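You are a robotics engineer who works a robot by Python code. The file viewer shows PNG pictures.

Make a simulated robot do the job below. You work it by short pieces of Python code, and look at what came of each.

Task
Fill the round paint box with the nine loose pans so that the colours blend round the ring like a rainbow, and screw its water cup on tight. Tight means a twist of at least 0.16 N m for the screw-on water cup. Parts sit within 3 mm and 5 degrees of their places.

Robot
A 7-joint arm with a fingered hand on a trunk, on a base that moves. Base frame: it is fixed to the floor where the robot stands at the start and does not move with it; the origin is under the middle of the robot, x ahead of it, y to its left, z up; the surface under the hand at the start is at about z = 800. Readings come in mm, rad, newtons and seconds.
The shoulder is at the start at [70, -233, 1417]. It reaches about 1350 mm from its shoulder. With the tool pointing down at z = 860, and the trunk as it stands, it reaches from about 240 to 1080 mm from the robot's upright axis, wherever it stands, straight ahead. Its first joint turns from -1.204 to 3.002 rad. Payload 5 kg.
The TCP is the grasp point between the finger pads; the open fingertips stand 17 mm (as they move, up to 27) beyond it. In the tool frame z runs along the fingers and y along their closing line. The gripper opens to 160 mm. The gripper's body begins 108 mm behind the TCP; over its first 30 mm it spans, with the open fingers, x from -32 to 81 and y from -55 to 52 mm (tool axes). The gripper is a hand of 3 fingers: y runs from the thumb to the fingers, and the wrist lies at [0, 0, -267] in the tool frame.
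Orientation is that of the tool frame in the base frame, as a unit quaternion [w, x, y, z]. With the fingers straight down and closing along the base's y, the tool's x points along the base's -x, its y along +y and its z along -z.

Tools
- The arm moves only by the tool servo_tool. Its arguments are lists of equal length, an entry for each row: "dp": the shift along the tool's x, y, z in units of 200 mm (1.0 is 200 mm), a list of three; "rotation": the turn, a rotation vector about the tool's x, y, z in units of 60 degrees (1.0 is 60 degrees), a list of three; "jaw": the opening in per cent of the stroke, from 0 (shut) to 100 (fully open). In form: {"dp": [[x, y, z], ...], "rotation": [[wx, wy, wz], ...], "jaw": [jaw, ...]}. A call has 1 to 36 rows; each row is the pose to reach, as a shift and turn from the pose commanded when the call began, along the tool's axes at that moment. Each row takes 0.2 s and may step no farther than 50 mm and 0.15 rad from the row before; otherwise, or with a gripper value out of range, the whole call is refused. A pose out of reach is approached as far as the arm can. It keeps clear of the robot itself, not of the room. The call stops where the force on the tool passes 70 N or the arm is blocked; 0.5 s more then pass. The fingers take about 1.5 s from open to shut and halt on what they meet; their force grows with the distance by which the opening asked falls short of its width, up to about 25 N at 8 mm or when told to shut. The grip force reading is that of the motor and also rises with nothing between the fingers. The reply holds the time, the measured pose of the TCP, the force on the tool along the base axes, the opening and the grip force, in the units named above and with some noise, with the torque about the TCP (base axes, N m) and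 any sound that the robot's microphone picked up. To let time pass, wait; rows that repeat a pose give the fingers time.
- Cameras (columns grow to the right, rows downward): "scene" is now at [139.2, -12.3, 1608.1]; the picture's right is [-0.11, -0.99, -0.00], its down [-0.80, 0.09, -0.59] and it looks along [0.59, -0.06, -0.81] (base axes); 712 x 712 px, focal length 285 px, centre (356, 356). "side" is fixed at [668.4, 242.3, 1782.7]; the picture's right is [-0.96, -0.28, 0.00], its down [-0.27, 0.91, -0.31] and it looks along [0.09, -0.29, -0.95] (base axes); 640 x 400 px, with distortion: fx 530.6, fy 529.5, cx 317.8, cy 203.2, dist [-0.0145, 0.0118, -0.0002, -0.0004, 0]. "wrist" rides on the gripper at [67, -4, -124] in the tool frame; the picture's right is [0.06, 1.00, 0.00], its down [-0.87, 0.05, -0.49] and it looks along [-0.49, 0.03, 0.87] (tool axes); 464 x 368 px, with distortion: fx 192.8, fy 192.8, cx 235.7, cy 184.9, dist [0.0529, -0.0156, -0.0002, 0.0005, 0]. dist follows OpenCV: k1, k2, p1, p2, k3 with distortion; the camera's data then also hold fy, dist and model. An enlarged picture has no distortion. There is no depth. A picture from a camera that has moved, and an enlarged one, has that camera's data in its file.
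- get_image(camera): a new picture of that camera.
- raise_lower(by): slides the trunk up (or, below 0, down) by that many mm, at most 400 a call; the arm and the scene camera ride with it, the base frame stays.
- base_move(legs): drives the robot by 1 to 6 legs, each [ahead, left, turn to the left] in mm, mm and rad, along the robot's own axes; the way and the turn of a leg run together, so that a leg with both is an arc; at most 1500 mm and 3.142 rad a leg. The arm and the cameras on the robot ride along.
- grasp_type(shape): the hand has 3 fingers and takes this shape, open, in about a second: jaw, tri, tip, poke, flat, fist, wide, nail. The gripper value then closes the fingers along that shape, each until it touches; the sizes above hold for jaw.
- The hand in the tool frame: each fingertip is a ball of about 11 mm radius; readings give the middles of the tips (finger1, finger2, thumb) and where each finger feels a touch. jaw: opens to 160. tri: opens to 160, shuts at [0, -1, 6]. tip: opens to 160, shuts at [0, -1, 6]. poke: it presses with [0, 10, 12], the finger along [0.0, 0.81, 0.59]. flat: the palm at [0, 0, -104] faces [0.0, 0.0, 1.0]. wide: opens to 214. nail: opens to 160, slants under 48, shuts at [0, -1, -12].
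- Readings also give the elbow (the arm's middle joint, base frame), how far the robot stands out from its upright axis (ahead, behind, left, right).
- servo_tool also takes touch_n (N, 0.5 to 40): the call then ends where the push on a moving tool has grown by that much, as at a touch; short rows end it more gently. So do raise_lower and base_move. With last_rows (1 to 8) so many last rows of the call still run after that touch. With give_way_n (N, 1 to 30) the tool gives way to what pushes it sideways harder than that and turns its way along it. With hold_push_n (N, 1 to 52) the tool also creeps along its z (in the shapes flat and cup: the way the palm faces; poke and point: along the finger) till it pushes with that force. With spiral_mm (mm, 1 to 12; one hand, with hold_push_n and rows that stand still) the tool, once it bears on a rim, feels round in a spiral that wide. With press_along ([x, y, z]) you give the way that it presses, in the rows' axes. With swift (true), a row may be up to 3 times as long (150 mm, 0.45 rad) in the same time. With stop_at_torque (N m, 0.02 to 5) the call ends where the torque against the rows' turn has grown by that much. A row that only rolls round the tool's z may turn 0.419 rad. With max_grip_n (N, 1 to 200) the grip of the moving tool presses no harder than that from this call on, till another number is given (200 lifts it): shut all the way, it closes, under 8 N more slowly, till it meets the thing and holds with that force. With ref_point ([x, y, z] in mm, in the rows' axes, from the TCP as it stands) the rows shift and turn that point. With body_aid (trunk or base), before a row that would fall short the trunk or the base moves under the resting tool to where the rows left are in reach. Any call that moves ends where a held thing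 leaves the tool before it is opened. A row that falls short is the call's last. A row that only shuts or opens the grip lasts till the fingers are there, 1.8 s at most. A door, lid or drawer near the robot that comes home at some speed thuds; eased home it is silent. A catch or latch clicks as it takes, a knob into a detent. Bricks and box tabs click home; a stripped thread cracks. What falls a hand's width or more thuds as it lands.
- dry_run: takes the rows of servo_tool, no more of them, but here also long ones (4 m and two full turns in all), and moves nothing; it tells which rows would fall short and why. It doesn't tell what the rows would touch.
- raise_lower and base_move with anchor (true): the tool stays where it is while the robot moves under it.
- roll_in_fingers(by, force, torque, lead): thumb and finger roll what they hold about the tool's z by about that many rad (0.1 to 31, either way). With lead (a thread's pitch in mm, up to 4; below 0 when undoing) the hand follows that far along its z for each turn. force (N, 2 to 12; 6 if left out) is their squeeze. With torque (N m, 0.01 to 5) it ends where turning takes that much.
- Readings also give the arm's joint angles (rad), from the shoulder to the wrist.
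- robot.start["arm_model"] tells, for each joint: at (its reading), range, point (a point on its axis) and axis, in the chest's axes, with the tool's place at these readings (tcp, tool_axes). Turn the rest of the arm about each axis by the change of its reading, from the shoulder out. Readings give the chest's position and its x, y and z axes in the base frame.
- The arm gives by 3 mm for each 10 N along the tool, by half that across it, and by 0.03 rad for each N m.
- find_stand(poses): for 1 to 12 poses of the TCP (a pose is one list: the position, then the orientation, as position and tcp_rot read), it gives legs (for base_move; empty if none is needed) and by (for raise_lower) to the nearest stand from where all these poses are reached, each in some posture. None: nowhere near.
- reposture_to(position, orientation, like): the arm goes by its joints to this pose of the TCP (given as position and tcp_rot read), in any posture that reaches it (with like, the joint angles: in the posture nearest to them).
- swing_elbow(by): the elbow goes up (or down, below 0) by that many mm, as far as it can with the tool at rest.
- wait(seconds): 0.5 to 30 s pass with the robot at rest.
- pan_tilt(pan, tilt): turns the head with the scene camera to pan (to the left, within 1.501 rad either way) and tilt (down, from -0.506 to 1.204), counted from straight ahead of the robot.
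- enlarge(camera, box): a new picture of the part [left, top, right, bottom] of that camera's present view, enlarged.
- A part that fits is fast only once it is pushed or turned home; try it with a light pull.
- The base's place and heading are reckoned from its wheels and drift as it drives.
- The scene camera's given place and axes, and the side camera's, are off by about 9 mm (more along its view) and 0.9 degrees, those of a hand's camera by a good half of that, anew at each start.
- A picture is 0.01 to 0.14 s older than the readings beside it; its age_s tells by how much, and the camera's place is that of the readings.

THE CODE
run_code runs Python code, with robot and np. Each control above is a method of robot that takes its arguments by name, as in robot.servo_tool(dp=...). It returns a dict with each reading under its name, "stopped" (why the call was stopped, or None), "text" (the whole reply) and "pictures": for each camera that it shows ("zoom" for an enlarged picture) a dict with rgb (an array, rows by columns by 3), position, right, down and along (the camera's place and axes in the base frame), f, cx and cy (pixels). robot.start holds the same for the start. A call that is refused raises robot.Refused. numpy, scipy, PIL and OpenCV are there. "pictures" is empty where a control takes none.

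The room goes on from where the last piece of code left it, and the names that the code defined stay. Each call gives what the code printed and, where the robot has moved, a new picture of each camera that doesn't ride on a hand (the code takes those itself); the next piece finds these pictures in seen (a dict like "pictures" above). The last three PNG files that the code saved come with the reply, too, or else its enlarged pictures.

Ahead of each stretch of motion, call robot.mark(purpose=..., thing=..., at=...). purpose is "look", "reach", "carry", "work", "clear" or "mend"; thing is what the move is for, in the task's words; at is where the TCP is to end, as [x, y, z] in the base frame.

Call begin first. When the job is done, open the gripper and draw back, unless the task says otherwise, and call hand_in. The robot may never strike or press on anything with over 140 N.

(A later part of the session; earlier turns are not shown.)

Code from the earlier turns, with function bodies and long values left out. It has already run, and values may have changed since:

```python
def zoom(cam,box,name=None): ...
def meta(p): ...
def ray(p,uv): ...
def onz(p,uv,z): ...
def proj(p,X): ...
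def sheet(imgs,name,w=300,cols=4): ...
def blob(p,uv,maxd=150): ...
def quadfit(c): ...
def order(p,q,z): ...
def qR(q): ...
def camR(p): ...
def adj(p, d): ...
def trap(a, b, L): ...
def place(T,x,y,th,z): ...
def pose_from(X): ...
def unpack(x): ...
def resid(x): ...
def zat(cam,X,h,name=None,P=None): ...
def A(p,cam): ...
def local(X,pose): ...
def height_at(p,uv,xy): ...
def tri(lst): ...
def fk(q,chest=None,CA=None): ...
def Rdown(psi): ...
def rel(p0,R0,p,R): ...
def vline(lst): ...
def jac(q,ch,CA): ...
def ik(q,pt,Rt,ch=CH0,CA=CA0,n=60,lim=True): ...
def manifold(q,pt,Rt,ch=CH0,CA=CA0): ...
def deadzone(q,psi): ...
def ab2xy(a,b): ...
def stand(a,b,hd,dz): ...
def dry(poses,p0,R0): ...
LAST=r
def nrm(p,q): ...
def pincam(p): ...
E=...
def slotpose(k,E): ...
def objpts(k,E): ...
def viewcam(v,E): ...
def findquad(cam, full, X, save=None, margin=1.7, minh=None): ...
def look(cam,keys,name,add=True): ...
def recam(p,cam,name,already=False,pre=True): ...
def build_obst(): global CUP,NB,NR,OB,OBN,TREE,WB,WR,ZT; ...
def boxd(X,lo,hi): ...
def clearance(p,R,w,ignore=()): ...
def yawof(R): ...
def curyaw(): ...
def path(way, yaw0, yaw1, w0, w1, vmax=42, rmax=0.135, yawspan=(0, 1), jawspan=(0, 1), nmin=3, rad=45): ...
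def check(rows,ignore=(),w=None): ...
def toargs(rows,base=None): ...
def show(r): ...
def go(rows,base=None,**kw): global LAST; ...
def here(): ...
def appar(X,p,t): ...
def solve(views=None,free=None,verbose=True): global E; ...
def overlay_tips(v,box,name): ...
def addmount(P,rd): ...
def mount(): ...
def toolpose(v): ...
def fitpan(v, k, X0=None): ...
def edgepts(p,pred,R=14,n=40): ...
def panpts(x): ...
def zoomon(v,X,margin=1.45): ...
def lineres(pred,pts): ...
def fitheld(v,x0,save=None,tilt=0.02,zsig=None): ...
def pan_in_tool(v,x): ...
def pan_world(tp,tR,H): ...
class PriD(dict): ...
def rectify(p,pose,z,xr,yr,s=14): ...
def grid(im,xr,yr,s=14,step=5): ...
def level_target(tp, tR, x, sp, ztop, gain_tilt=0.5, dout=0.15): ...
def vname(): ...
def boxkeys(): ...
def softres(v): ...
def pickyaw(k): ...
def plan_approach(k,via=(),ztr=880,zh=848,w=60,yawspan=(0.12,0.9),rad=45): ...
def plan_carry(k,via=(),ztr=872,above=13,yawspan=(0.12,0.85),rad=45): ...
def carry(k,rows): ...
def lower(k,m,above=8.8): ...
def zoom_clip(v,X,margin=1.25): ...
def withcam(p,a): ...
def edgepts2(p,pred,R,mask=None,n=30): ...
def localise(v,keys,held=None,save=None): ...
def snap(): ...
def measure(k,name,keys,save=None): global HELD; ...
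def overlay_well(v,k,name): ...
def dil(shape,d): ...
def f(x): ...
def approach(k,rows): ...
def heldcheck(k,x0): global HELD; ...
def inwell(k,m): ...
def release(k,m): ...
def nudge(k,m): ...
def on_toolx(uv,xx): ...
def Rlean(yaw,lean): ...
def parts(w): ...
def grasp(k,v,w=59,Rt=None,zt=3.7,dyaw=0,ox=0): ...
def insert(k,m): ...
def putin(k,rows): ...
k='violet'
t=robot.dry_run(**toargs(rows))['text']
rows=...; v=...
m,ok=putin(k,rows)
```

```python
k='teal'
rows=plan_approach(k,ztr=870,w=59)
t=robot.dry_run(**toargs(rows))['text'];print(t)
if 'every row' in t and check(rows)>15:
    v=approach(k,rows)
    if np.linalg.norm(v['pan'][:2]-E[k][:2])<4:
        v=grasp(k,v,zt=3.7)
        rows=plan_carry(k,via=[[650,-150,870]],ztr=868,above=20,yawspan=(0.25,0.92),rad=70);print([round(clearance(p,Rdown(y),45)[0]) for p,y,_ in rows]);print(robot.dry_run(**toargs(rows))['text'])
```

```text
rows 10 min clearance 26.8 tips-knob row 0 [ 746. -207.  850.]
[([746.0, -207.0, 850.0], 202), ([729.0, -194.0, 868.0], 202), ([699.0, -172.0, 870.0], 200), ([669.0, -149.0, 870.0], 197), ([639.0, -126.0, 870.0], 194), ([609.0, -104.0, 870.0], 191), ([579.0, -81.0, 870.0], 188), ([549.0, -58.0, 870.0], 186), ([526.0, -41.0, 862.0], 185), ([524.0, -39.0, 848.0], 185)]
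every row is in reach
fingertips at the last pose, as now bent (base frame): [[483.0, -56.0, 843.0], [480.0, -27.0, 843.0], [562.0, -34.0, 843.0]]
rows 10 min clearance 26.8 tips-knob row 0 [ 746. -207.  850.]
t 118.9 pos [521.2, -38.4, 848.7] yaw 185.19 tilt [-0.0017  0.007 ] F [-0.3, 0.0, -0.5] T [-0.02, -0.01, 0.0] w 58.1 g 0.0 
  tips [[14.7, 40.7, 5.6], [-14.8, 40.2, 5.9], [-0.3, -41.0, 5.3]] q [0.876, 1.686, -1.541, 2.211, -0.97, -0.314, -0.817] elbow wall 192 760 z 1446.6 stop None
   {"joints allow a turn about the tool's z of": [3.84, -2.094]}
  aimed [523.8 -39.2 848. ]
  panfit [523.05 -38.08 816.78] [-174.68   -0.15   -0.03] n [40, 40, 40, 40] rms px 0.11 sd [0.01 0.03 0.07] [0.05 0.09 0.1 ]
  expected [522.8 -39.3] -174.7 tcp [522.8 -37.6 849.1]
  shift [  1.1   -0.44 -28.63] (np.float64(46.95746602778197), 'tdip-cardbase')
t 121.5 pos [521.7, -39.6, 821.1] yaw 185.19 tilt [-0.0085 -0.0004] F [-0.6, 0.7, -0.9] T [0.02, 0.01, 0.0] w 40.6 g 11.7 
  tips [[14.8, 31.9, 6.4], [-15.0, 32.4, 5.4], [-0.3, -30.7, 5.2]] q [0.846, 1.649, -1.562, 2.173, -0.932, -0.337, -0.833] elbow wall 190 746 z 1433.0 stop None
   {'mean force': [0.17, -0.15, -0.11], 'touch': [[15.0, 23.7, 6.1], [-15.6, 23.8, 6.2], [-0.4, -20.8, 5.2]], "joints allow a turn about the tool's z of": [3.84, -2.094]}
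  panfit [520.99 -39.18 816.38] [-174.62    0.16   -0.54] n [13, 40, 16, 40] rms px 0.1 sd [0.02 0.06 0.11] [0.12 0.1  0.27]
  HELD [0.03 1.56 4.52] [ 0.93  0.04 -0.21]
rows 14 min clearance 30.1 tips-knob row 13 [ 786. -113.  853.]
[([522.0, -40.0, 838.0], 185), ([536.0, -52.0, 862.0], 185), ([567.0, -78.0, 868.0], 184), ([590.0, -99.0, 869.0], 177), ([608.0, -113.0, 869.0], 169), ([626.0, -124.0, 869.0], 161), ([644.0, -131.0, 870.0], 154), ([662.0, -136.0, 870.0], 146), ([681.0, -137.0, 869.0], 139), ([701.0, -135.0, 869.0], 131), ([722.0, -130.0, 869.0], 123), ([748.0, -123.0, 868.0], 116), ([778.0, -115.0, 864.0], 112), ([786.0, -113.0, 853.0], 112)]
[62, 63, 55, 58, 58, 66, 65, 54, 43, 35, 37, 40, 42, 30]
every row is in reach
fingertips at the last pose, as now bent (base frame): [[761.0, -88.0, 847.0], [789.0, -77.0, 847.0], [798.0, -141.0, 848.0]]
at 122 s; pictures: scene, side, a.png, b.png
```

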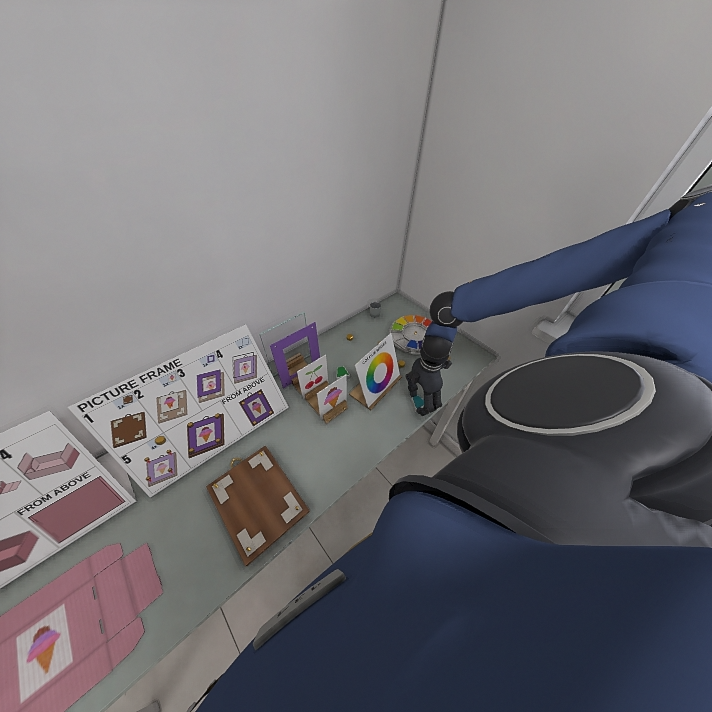

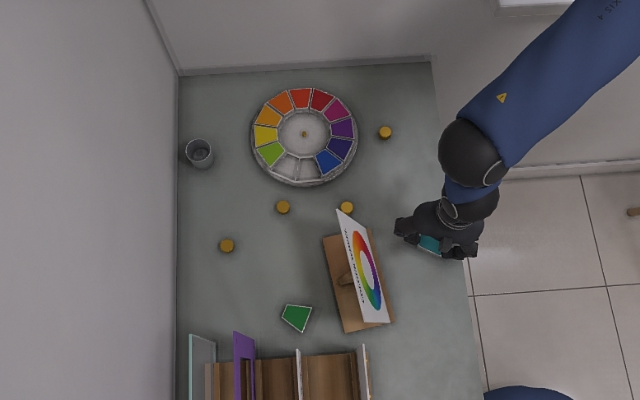

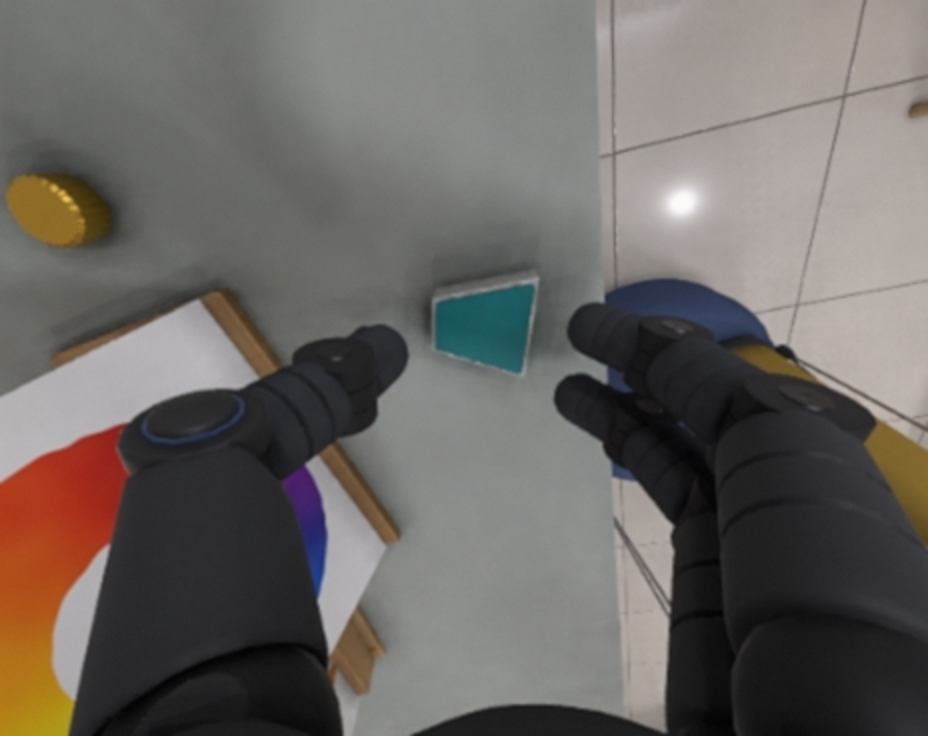

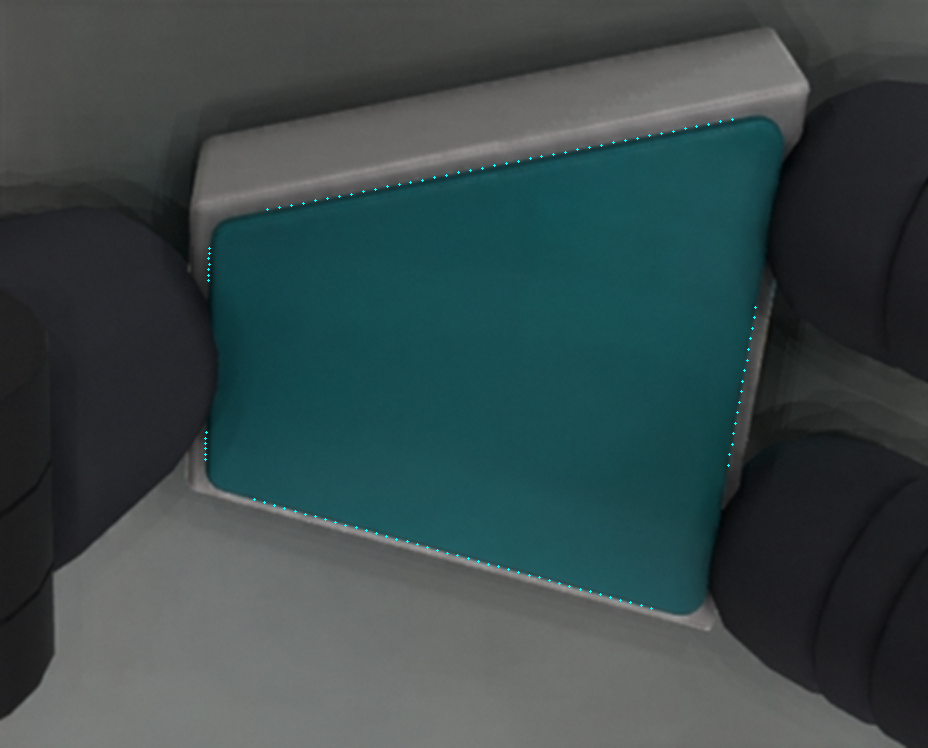

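```python
m,ok=putin(k,rows);print(ok)
```

```text
t 124.8 pos [785.5, -111.6, 853.6] yaw 111.79 tilt [ 0.0027 -0.0035] F [-0.4, 0.1, 0.1] T [-0.01, -0.01, 0.01] w 39.8 g 11.7 
  tips [[14.8, 31.9, 6.4], [-15.0, 32.4, 5.4], [-0.3, -30.7, 5.2]] q [1.025, 1.456, -1.419, 1.595, -1.178, -0.08, 0.157] elbow wall 206 651 z 1385.9 stop None
   {'touch': [[14.7, 23.7, 6.3], [-15.0, 23.5, 6.0], [0.2, -21.1, 5.9]], "joints allow a turn about the tool's z of": [2.793, -3.142]}
  aimed [ 785.8 -113.   853.1]
  localise [-0.5304  0.0383  0.7285 -0.0002  0.0022  0.0009] {'red': ([30, 30, 30, 30], 0.03), 'yellow': ([0, 0, 27, 25], 0.12), 'blue': ([30, 30, 30, 30], 0.02), 'in_orange': ([27, 30, 23, 0], 0.04), 'in_lime': ([0, 27, 30, 30], 0.04), 'in_redorange': ([30, 30, 30, 30], 0.03), 'in_indigo': ([30, 30, 30, 30], 0.03), 'in_magenta': ([30, 30, 30, 30], 0.09), 'in_violet': ([30, 30, 30, 30], 0.05)}
  panfit [ 785.81 -111.07  849.49] [112.05  -0.77  -0.64] n [15, 40, 20, 40] rms px 0.08 sd [0.05 0.03 0.1 ] [0.11 0.23 0.12]
  tcp [ 786.31 -112.41  854.19] held [-0.03  1.45  4.7 ]
  OFFSET in slot (out,side): top [ 0.26 -0.76] bottom [-0.   -0.84] yaw -0.14 above seat 20.89
  shift [ -0.73  -0.25 -13.1 ]
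t 125.8 pos [787.2, -111.8, 839.8] yaw 111.79 tilt [-0.0058  0.0091] F [-0.1, 0.6, -0.9] T [-0.02, -0.03, 0.03] w 39.8 g 11.8 
  tips [[14.8, 31.9, 6.4], [-15.0, 32.4, 5.4], [-0.3, -30.7, 5.2]] q [1.009, 1.445, -1.424, 1.573, -1.157, -0.065, 0.143] elbow wall 204 646 z 1378.4 stop None
   {'touch': [[15.4, 24.0, 7.5], [-15.4, 24.1, 6.1], [-0.8, -21.8, 5.7]], "joints allow a turn about the tool's z of": [2.793, -3.142]}
  localise [-0.4555 -0.9345 -0.665  -0.0016  0.002  -0.    ] {'red': ([30, 30, 0, 30], 0.03), 'yellow': ([0, 0, 20, 30], 0.06), 'blue': ([30, 30, 30, 30], 0.01), 'in_orange': ([18, 30, 30, 0], 0.04), 'in_lime': ([0, 30, 30, 30], 0.04), 'in_redorange': ([30, 30, 29, 30], 0.03), 'in_indigo': ([30, 30, 30, 30], 0.02), 'in_magenta': ([30, 30, 30, 30], 0.08), 'in_violet': ([30, 30, 30, 30], 0.05)}
  panfit [ 785.92 -111.19  836.4 ] [112.11  -0.04  -0.2 ] n [16, 40, 20, 40] rms px 0.09 sd [0.05 0.03 0.1 ] [0.1  0.23 0.12]
  tcp [ 786.43 -112.6   841.09] held [-0.05  1.44  4.7 ]
  OFFSET in slot (out,side): top [ 0.11 -0.81] bottom [ 0.08 -0.85] yaw -0.08 above seat 7.8
  shift [-0.76 -0.35 -5.8 ]
t 127.3 pos [787.0, -111.3, 834.5] yaw 111.79 tilt [-0.0039  0.0094] F [0.2, -0.1, -0.1] T [0.03, 0.03, -0.01] w 39.8 g 11.8 
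  tips [[14.8, 31.9, 6.4], [-15.0, 32.4, 5.4], [-0.3, -30.7, 5.2]] q [1.002, 1.442, -1.428, 1.567, -1.147, -0.066, 0.141] elbow wall 209 647 z 1378.0 stop None
   {'touch': [[14.8, 23.4, 7.8], [-15.1, 23.4, 5.9], [0.4, -21.4, 6.1]], "joints allow a turn about the tool's z of": [2.793, -3.142]}
  localise [-2.0269  1.0454 -0.111  -0.0002  0.0016  0.0008] {'red': ([30, 29, 0, 26], 0.03), 'yellow': ([0, 0, 17, 30], 0.03), 'blue': ([30, 0, 30, 30], 0.02), 'in_orange': ([16, 30, 30, 6], 0.06), 'in_lime': ([30, 30, 30, 30], 0.05), 'in_redorange': ([30, 28, 20, 30], 0.04), 'in_indigo': ([30, 30, 30, 30], 0.03), 'in_magenta': ([30, 30, 29, 30], 0.09), 'in_violet': ([30, 30, 20, 30], 0.05)}
  panfit [ 785.32 -111.52  830.73] [112.11   0.04  -0.25] n [15, 40, 20, 40] rms px 0.07 sd [0.05 0.03 0.1 ] [0.11 0.24 0.12]
  tcp [ 785.88 -112.86  835.37] held [0.02 1.4  4.65]
  OFFSET in slot (out,side): top [ 0.03 -0.12] bottom [ 0.01 -0.19] yaw -0.08 above seat 2.13
t 128.9 pos [786.2, -112.1, 836.9] yaw 111.79 tilt [-0.0039  0.0094] F [-0.2, 0.0, -0.2] T [-0.02, -0.01, -0.02] w 58.3 g 0.0 
  tips [[14.9, 40.0, 6.1], [-14.7, 40.4, 5.3], [0.2, -40.8, 5.0]] q [1.002, 1.443, -1.426, 1.569, -1.148, -0.066, 0.141] elbow wall 208 648 z 1377.4 stop None
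   {"joints allow a turn about the tool's z of": [2.793, -3.142]}
  localise [-0.7683  0.083  -0.3458 -0.0002  0.001   0.0001] {'red': ([30, 30, 0, 28], 0.03), 'yellow': ([10, 0, 26, 30], 0.05), 'blue': ([30, 30, 30, 30], 0.02), 'in_orange': ([11, 30, 20, 0], 0.05), 'in_lime': ([30, 30, 30, 30], 0.06), 'in_redorange': ([30, 29, 23, 30], 0.05), 'in_indigo': ([30, 30, 30, 30], 0.04), 'in_magenta': ([30, 30, 30, 30], 0.08), 'in_violet': ([30, 30, 27, 30], 0.05)}
  panfit [ 785.39 -111.66  828.58] [112.1    0.11   0.21] n [40, 40, 40, 40] rms px 0.07 sd [0.03 0.02 0.06] [0.06 0.16 0.1 ]
  SEATED: offset [-0.13 -0.14] dz -0.02
True
at 129 s; pictures: scene, side, a.png, b.png, c.png
```

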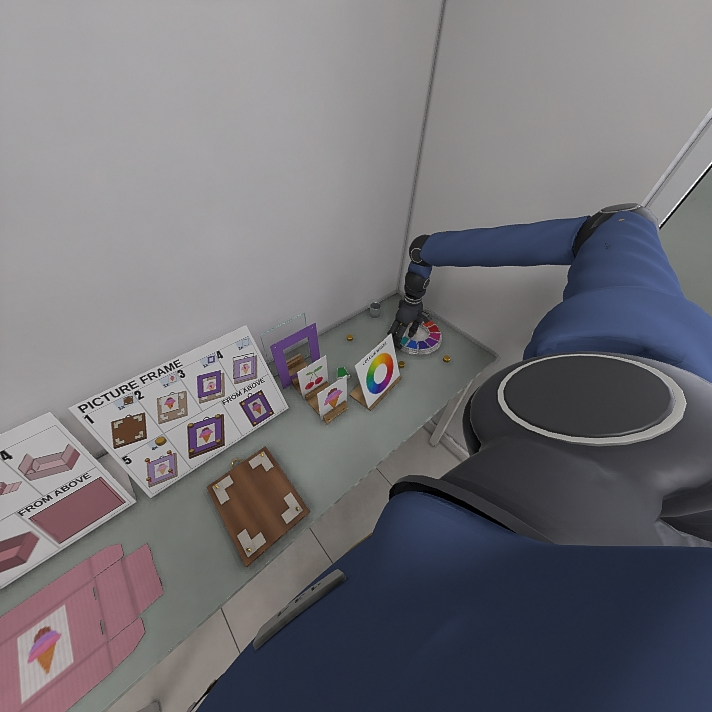

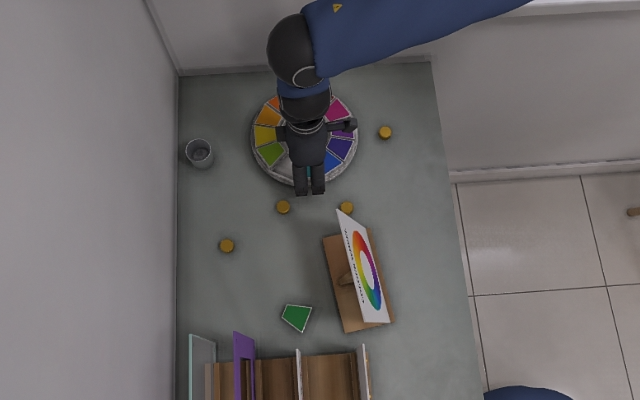

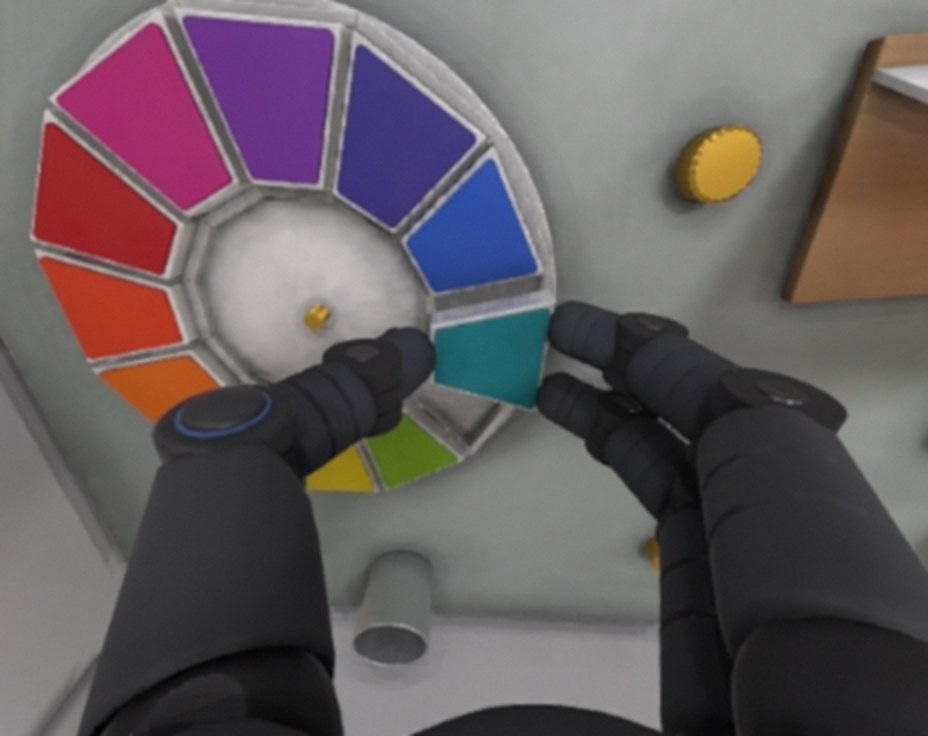

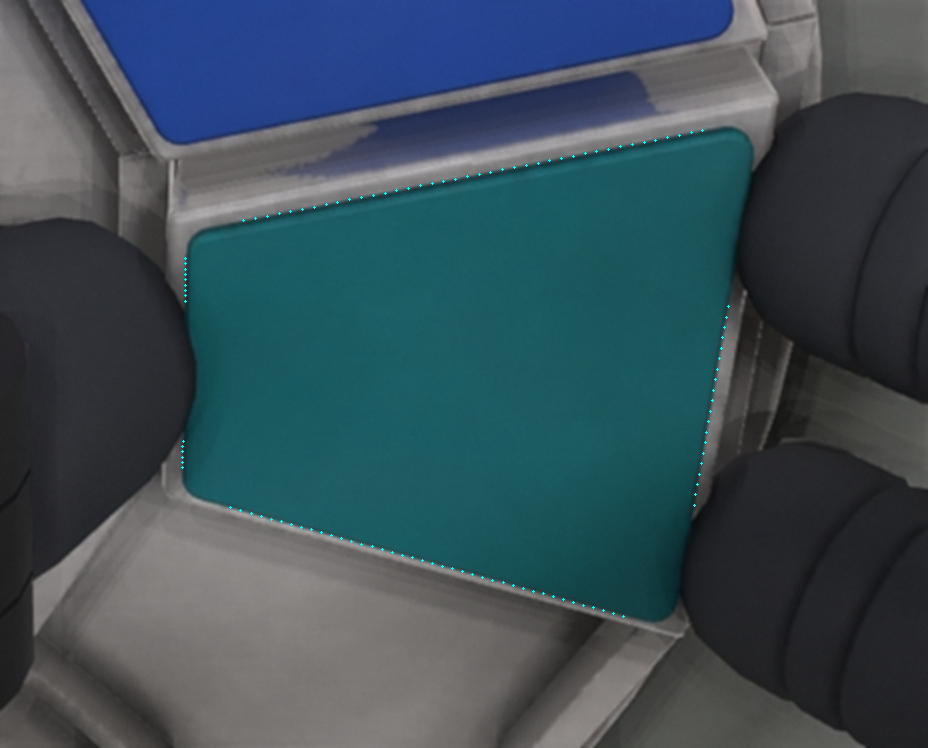

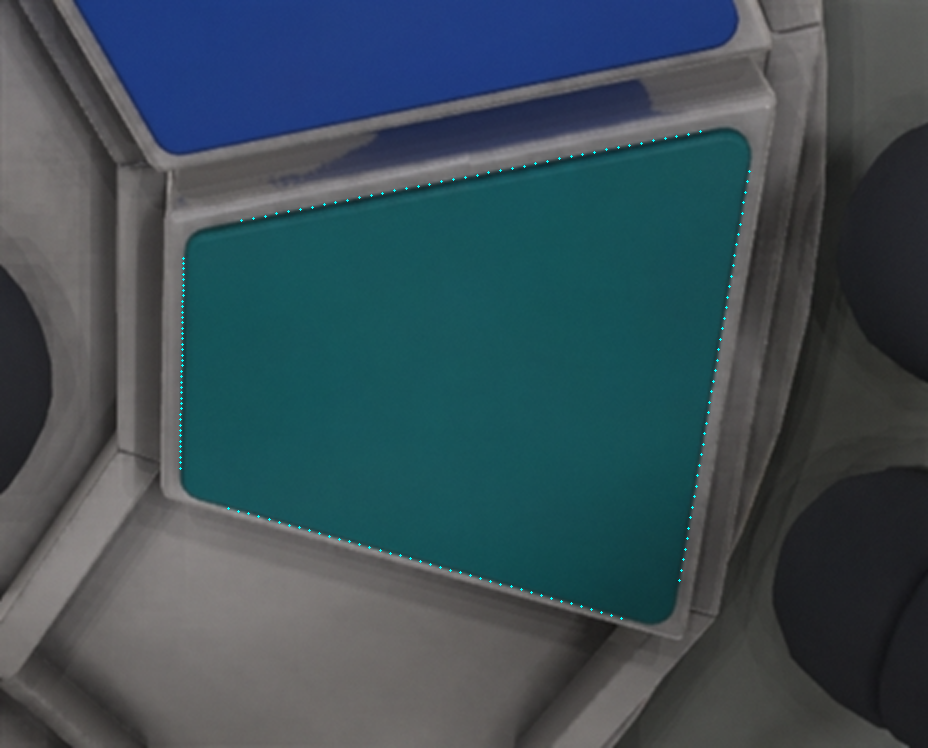

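```python
k='green'
rows=plan_approach(k,via=[[830,-30,872],[805,100,872]],ztr=868,w=58,yawspan=(0.15,0.72),rad=60)
print([(round(c[0]),c[1]) for c in [clearance(p,Rdown(y),58) for p,y,_ in rows]],clearance(np.r_[E[k][:2],820],Rdown(E[k][2]),58))
t=robot.dry_run(**toargs(rows))['text'];print(t)
for nm in ('cherry','frame','ice','card','cardbase'):
    print(nm,[clearance(np.r_[E[k][:2],z],Rdown(E[k][2]),58,ignore=[a for a in set(OBN) if a!=nm]) for z in (868,820)])
```

```text
rows 14 min clearance 18.7 block-cherry row 13 [724. 162. 848.]
[([786.0, -112.0, 853.0], 112), ([799.0, -88.0, 868.0], 112), ([814.0, -58.0, 871.0], 118), ([820.0, -35.0, 871.0], 126), ([822.0, -15.0, 872.0], 133), ([822.0, 4.0, 872.0], 140), ([820.0, 23.0, 872.0], 148), ([816.0, 42.0, 872.0], 155), ([811.0, 62.0, 872.0], 162), ([802.0, 84.0, 872.0], 170), ([783.0, 114.0, 871.0], 175), ([753.0, 140.0, 869.0], 175), ([728.0, 159.0, 862.0], 175), ([724.0, 162.0, 848.0], 175)]
[(25, 'tips-knob'), (32, 'tips-knob'), (34, 'tips-knob'), (35, 'tips-knob'), (37, 'ttip-knob'), (37, 'ttip-knob'), (42, 'ttip-knob'), (50, 'ttip-knob'), (37, 'ttip-knob'), (37, 'ttip-knob'), (52, 'ttip-knob'), (38, 'block-frame'), (26, 'body-cherry'), (19, 'block-cherry')] (np.float64(15.724615215025208), 'block-cherry')
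every row is in reach
fingertips at the last pose, as now bent (base frame): [[681.0, 150.0, 840.0], [684.0, 180.0, 840.0], [763.0, 158.0, 842.0]]
cherry [(np.float64(25.755744665755422), 'body-cherry'), (np.float64(15.724615215025208), 'block-cherry')]
frame [(np.float64(33.353001134625536), 'body-frame'), (np.float64(31.52138017185176), 'wrist-frame')]
ice [(np.float64(49.06516897298576), 'pip-ice'), (np.float64(49.957636734384046), 'pip-ice')]
card [(np.float64(24.913668348634115), 'pip-card'), (np.float64(31.56293750525679), 'body-card')]
cardbase [(np.float64(45.44660889416457), 'tips-cardbase'), (np.float64(21.664048944672327), 'dip-cardbase')]
at 129 s; pictures: scene, side
```

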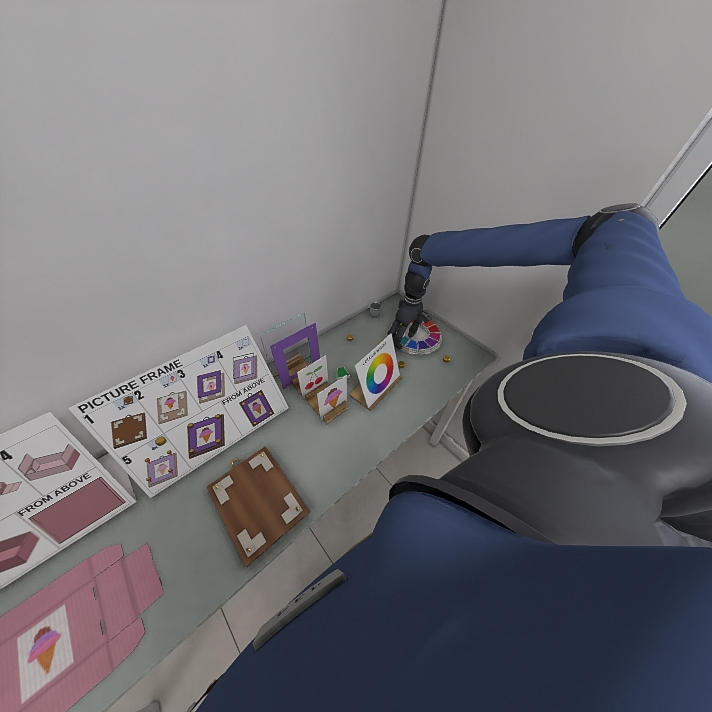

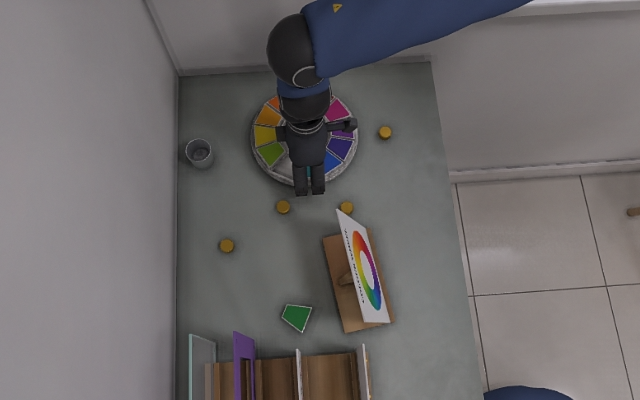

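```python
yw=rows[-1][1]
rows2=rows[:-3]+[(np.array([759,135,870.]),yw,58),(np.array([738,151,866.]),yw,58),(np.array([726,160,858.]),yw,58),rows[-1]]
check(rows2)
v=approach(k,rows2)
if np.linalg.norm(v['pan'][:2]-E[k][:2])<4 and LAST['stopped'] is None:
    v=grasp(k,v,w=58,zt=3.6)
    rows=plan_carry(k,via=[[805,100,872],[830,-10,872]],ztr=862,above=20,yawspan=(0.3,0.93),rad=60);print([(round(c[0]),c[1]) for c in [clearance(p,Rdown(y),45) for p,y,_ in rows]]);print(robot.dry_run(**toargs(rows))['text'])
```

```text
rows 15 min clearance 18.7 block-cherry row 14 [724. 162. 848.]
t 132.5 pos [722.4, 160.4, 847.8] yaw 175.38 tilt [ 0.0027 -0.0029] F [-0.5, 1.1, -0.4] T [0.03, 0.02, 0.03] w 57.7 g 0.0 
  tips [[14.9, 40.0, 6.1], [-14.7, 40.4, 5.3], [0.2, -40.8, 5.0]] q [1.159, 1.201, -1.534, 1.888, -1.285, -0.255, -0.424] elbow wall 257 525 z 1335.5 stop None
   {"joints allow a turn about the tool's z of": [3.491, -2.618]}
  aimed [724.4 162.2 848. ]
  panfit [722.59 163.44 815.3 ] [175.07   0.02  -0.01] n [40, 40, 40, 40] rms px 0.11 sd [0.01 0.03 0.07] [0.05 0.07 0.1 ]
  expected [723.4 162.3] 175.2 tcp [722.2 161.2 846.3]
  shift [  1.2    2.14 -27.39] (np.float64(15.217345110921485), 'block-cherry')
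t 135.1 pos [724.6, 162.9, 818.6] yaw 175.38 tilt [ 0.0027 -0.0029] F [-0.3, -0.3, 0.6] T [-0.02, 0.0, 0.02] w 41.3 g 11.7 
  tips [[14.9, 30.8, 5.6], [-14.8, 31.7, 6.3], [0.1, -31.0, 3.3]] q [1.126, 1.18, -1.541, 1.85, -1.244, -0.274, -0.45] elbow wall 261 520 z 1323.7 stop None
   {'mean force': [-0.18, 0.14, 0.21], 'touch': [[15.4, 23.0, 6.0], [-15.7, 23.2, 5.6], [-0.3, -22.0, 4.9]], "joints allow a turn about the tool's z of": [3.491, -2.443]}
  panfit [723.   162.51 817.45] [175.3   -0.43  -0.58] n [7, 40, 18, 40] rms px 0.11 sd [0.02 0.08 0.15] [0.14 0.14 0.29]
  HELD [0.16 0.93 2.41] [0.53 0.22 0.07]
rows 17 min clearance 16.5 block-cherry row 0 [725. 163. 835.]
[([725.0, 163.0, 835.0], 175), ([739.0, 151.0, 860.0], 175), ([771.0, 126.0, 868.0], 175), ([793.0, 102.0, 870.0], 170), ([803.0, 85.0, 871.0], 163), ([810.0, 69.0, 872.0], 155), ([815.0, 54.0, 872.0], 147), ([819.0, 39.0, 872.0], 140), ([822.0, 25.0, 872.0], 132), ([824.0, 11.0, 871.0], 125), ([826.0, -3.0, 871.0], 117), ([827.0, -18.0, 870.0], 110), ([827.0, -34.0, 869.0], 102), ([827.0, -51.0, 868.0], 94), ([826.0, -73.0, 865.0], 87), ([824.0, -98.0, 861.0], 82), ([824.0, -108.0, 851.0], 82)]
[(16, 'block-cherry'), (32, 'body-cherry'), (48, 'block-frame'), (47, 'ttip-knob'), (39, 'ttip-knob'), (38, 'ttip-knob'), (47, 'ttip-knob'), (47, 'ttip-knob'), (39, 'ttip-knob'), (35, 'ttip-knob'), (33, 'ttip-knob'), (33, 'ttip-knob'), (33, 'tips-knob'), (32, 'tips-knob'), (29, 'tips-knob'), (27, 'tips-knob'), (25, 'tips-knob')]
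every row is in reach
fingertips at the last pose, as now bent (base frame): [[811.0, -75.0, 845.0], [841.0, -78.0, 845.0], [817.0, -138.0, 847.0]]
at 135 s; pictures: scene, side, a.png, b.png
```

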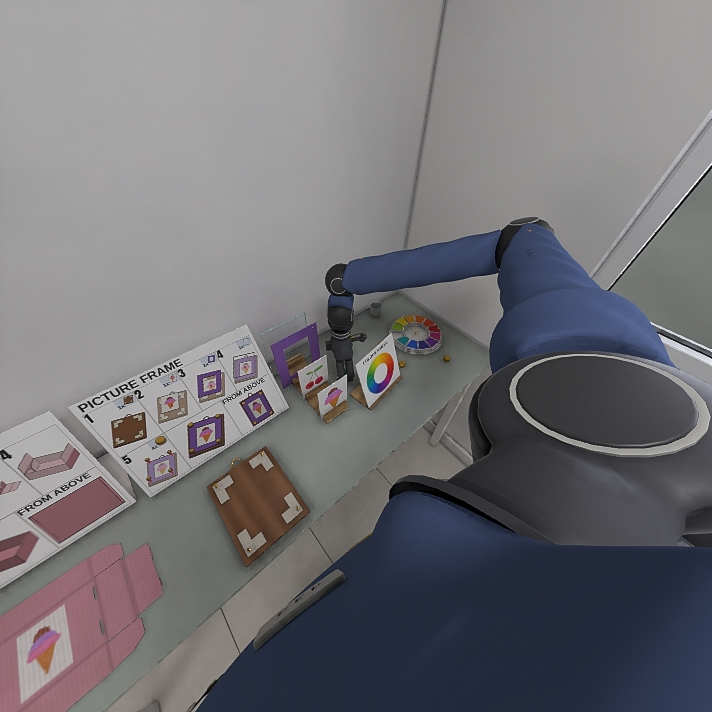

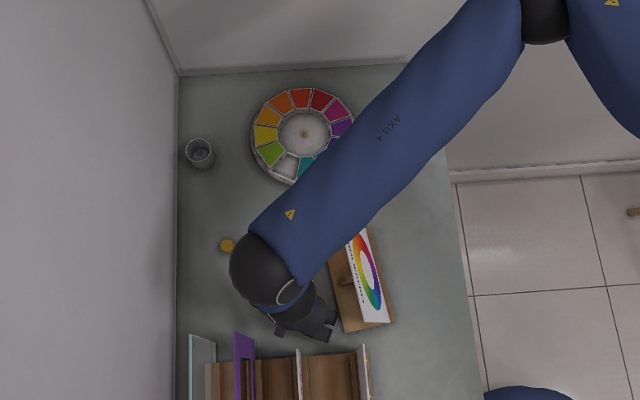

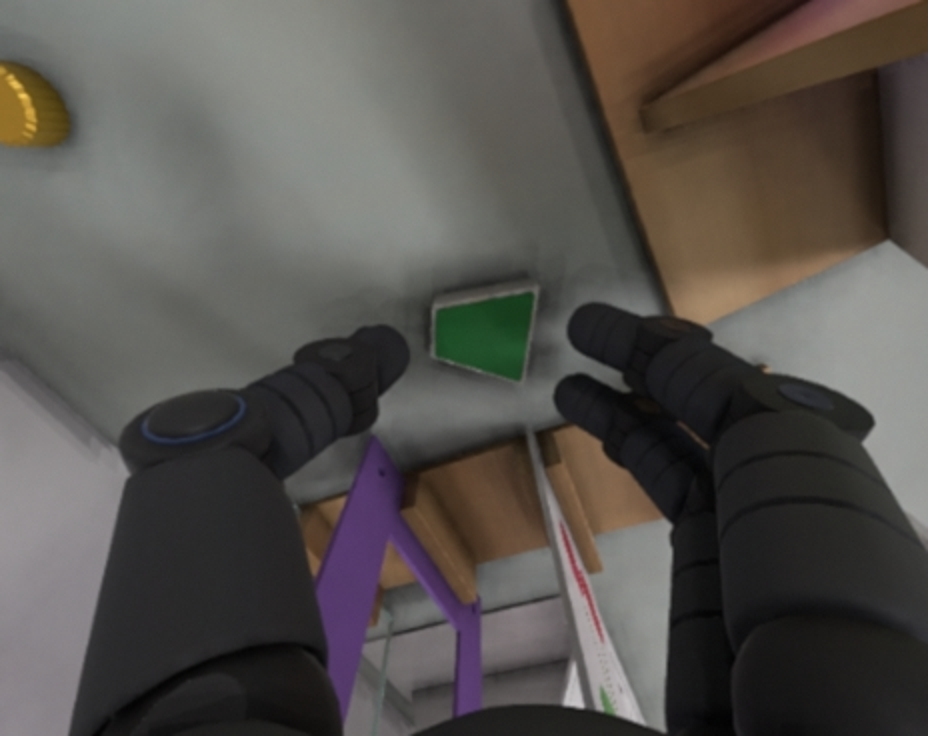

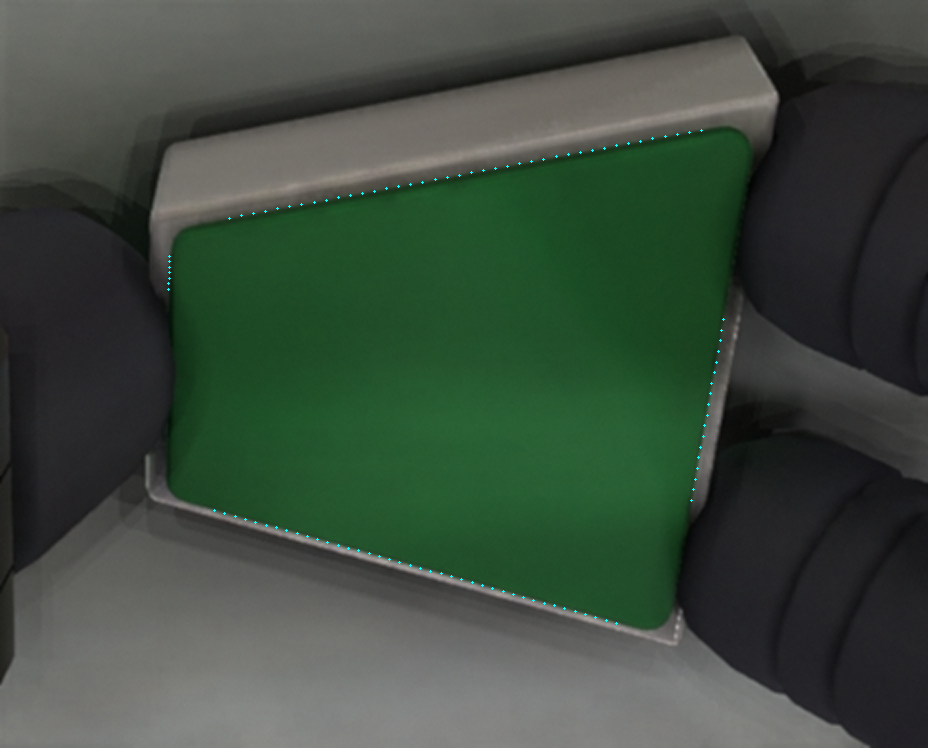

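```python
m,ok=putin(k,rows);print(ok)
```

```text
t 139.6 pos [820.8, -106.0, 850.6] yaw 82.09 tilt [0.0041 0.0017] F [-0.5, 0.2, 0.1] T [0.0, 0.0, 0.03] w 41.5 g 11.9 
  tips [[14.9, 30.8, 5.6], [-15.0, 31.0, 5.7], [0.1, -31.0, 3.3]] q [1.07, 1.403, -1.436, 1.508, -1.201, -0.066, 0.642] elbow wall 209 627 z 1371.2 stop None
   {'touch': [[14.9, 23.3, 5.9], [-14.8, 23.5, 6.1], [-0.8, -22.4, 5.0]], "joints allow a turn about the tool's z of": [2.269, -3.665]}
  aimed [ 823.7 -107.7  851. ]
  localise [-0.8071 -0.9106 -0.9129 -0.0001  0.0022 -0.0003] {'red': ([30, 30, 30, 30], 0.05), 'yellow': ([0, 30, 30, 30], 0.03), 'blue': ([30, 30, 30, 30], 0.02), 'in_lime': ([25, 30, 28, 0], 0.03), 'in_redorange': ([17, 30, 22, 0], 0.03), 'in_amber': ([0, 0, 25, 30], 0.02), 'in_indigo': ([30, 30, 30, 30], 0.04), 'in_magenta': ([30, 30, 30, 30], 0.06), 'in_violet': ([30, 30, 30, 30], 0.06), 'in_teal': ([30, 11, 30, 30], 0.02)}
  panfit [ 819.89 -105.73  848.55] [82.2  -0.14  0.02] n [18, 40, 25, 40] rms px 0.13 sd [0.05 0.02 0.08] [0.09 0.21 0.1 ]
  tcp [ 819.73 -106.69  851.21] held [-0.02  0.96  2.67]
  OFFSET in slot (out,side): top [0.48 3.93] bottom [0.44 3.93] yaw 0.01 above seat 19.94
  shift [  3.86  -0.75 -12.14]
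t 140.7 pos [824.1, -109.9, 838.2] yaw 82.09 tilt [0.0041 0.0017] F [0.3, 0.7, -0.2] T [0.01, 0.02, 0.03] w 41.5 g 12.8 
  tips [[14.9, 30.8, 5.6], [-15.0, 31.0, 5.7], [0.1, -31.0, 3.3]] q [1.058, 1.388, -1.44, 1.478, -1.183, -0.063, 0.628] elbow wall 213 619 z 1365.7 stop None
   {'touch': [[15.5, 22.5, 5.6], [-15.5, 23.4, 5.5], [-0.3, -22.6, 4.9]], "joints allow a turn about the tool's z of": [2.443, -3.665]}
  localise [-0.9401  0.7661 -0.2666  0.0008  0.0007 -0.0001] {'red': ([30, 30, 26, 30], 0.05), 'yellow': ([13, 30, 30, 30], 0.03), 'blue': ([30, 30, 30, 30], 0.02), 'in_lime': ([28, 30, 30, 0], 0.03), 'in_redorange': ([18, 30, 30, 0], 0.05), 'in_amber': ([0, 0, 21, 30], 0.05), 'in_indigo': ([30, 30, 16, 30], 0.05), 'in_magenta': ([30, 30, 0, 29], 0.06), 'in_violet': ([30, 30, 30, 30], 0.07), 'in_teal': ([30, 30, 30, 30], 0.02)}
  panfit [ 824.71 -107.69  836.05] [82.21 -0.13  0.04] n [18, 40, 25, 40] rms px 0.13 sd [0.05 0.02 0.08] [0.09 0.21 0.1 ]
  tcp [ 824.53 -108.68  838.74] held [-0.04  0.99  2.7 ]
  OFFSET in slot (out,side): top [-0.81 -1.12] bottom [-0.85 -1.11] yaw 0.02 above seat 7.45
  shift [-0.98  1.03 -5.45]
t 142.2 pos [824.1, -106.1, 833.3] yaw 82.09 tilt [0.0041 0.0017] F [0.5, -0.3, 0.2] T [0.0, 0.02, 0.01] w 41.5 g 11.8 
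  tips [[14.9, 30.8, 5.6], [-15.1, 32.4, 6.3], [0.1, -31.0, 3.3]] q [1.051, 1.386, -1.442, 1.482, -1.175, -0.065, 0.632] elbow wall 218 615 z 1366.5 stop None
   {'touch': [[15.6, 23.5, 5.3], [-14.6, 21.9, 6.4], [0.0, -22.2, 4.7]], "joints allow a turn about the tool's z of": [2.443, -3.665]}
  localise [-1.1757  0.0707 -0.6972 -0.0015  0.0015 -0.0007] {'red': ([30, 27, 17, 30], 0.04), 'yellow': ([30, 30, 30, 30], 0.02), 'blue': ([30, 30, 30, 30], 0.01), 'in_lime': ([30, 30, 30, 30], 0.03), 'in_redorange': ([15, 30, 30, 4], 0.04), 'in_amber': ([0, 0, 17, 30], 0.07), 'in_indigo': ([30, 30, 20, 30], 0.05), 'in_magenta': ([30, 27, 0, 25], 0.06), 'in_violet': ([30, 30, 28, 29], 0.06), 'in_teal': ([30, 0, 30, 30], 0.01)}
  panfit [ 823.13 -106.08  831.16] [82.29 -0.15  0.  ] n [18, 40, 25, 40] rms px 0.13 sd [0.05 0.02 0.08] [0.09 0.21 0.1 ]
  tcp [ 822.92 -107.06  833.84] held [-0.06  0.99  2.68]
  OFFSET in slot (out,side): top [0.57 0.67] bottom [0.53 0.66] yaw 0.1 above seat 2.56
t 143.9 pos [823.2, -107.4, 834.0] yaw 82.09 tilt [0.0041 0.0017] F [-0.1, -0.2, -0.9] T [-0.03, -0.01, 0.01] w 58.3 g 0.0 
  tips [[14.9, 41.0, 6.3], [-15.2, 39.2, 5.5], [-0.3, -40.9, 4.8]] q [1.051, 1.386, -1.44, 1.48, -1.176, -0.065, 0.63] elbow wall 218 615 z 1366.5 stop None
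   {"joints allow a turn about the tool's z of": [2.443, -3.665]}
  localise [-1.6953 -1.2205 -0.6085  0.0009  0.0017  0.0011] {'red': ([30, 28, 18, 30], 0.04), 'yellow': ([30, 30, 30, 30], 0.03), 'blue': ([30, 30, 30, 30], 0.02), 'in_lime': ([30, 30, 30, 30], 0.02), 'in_redorange': ([11, 30, 20, 0], 0.05), 'in_amber': ([9, 0, 25, 30], 0.08), 'in_indigo': ([30, 30, 15, 30], 0.05), 'in_magenta': ([30, 28, 0, 26], 0.07), 'in_violet': ([30, 30, 30, 30], 0.06), 'in_teal': ([30, 30, 30, 30], 0.01)}
  panfit [ 823.48 -106.48  828.64] [82.04  0.1   0.17] n [40, 40, 40, 40] rms px 0.08 sd [0.03 0.01 0.06] [0.06 0.17 0.08]
  SEATED: offset [0.23 0.27] dz 0.03
True
at 144 s; pictures: scene, side, a.png, b.png, c.png
```

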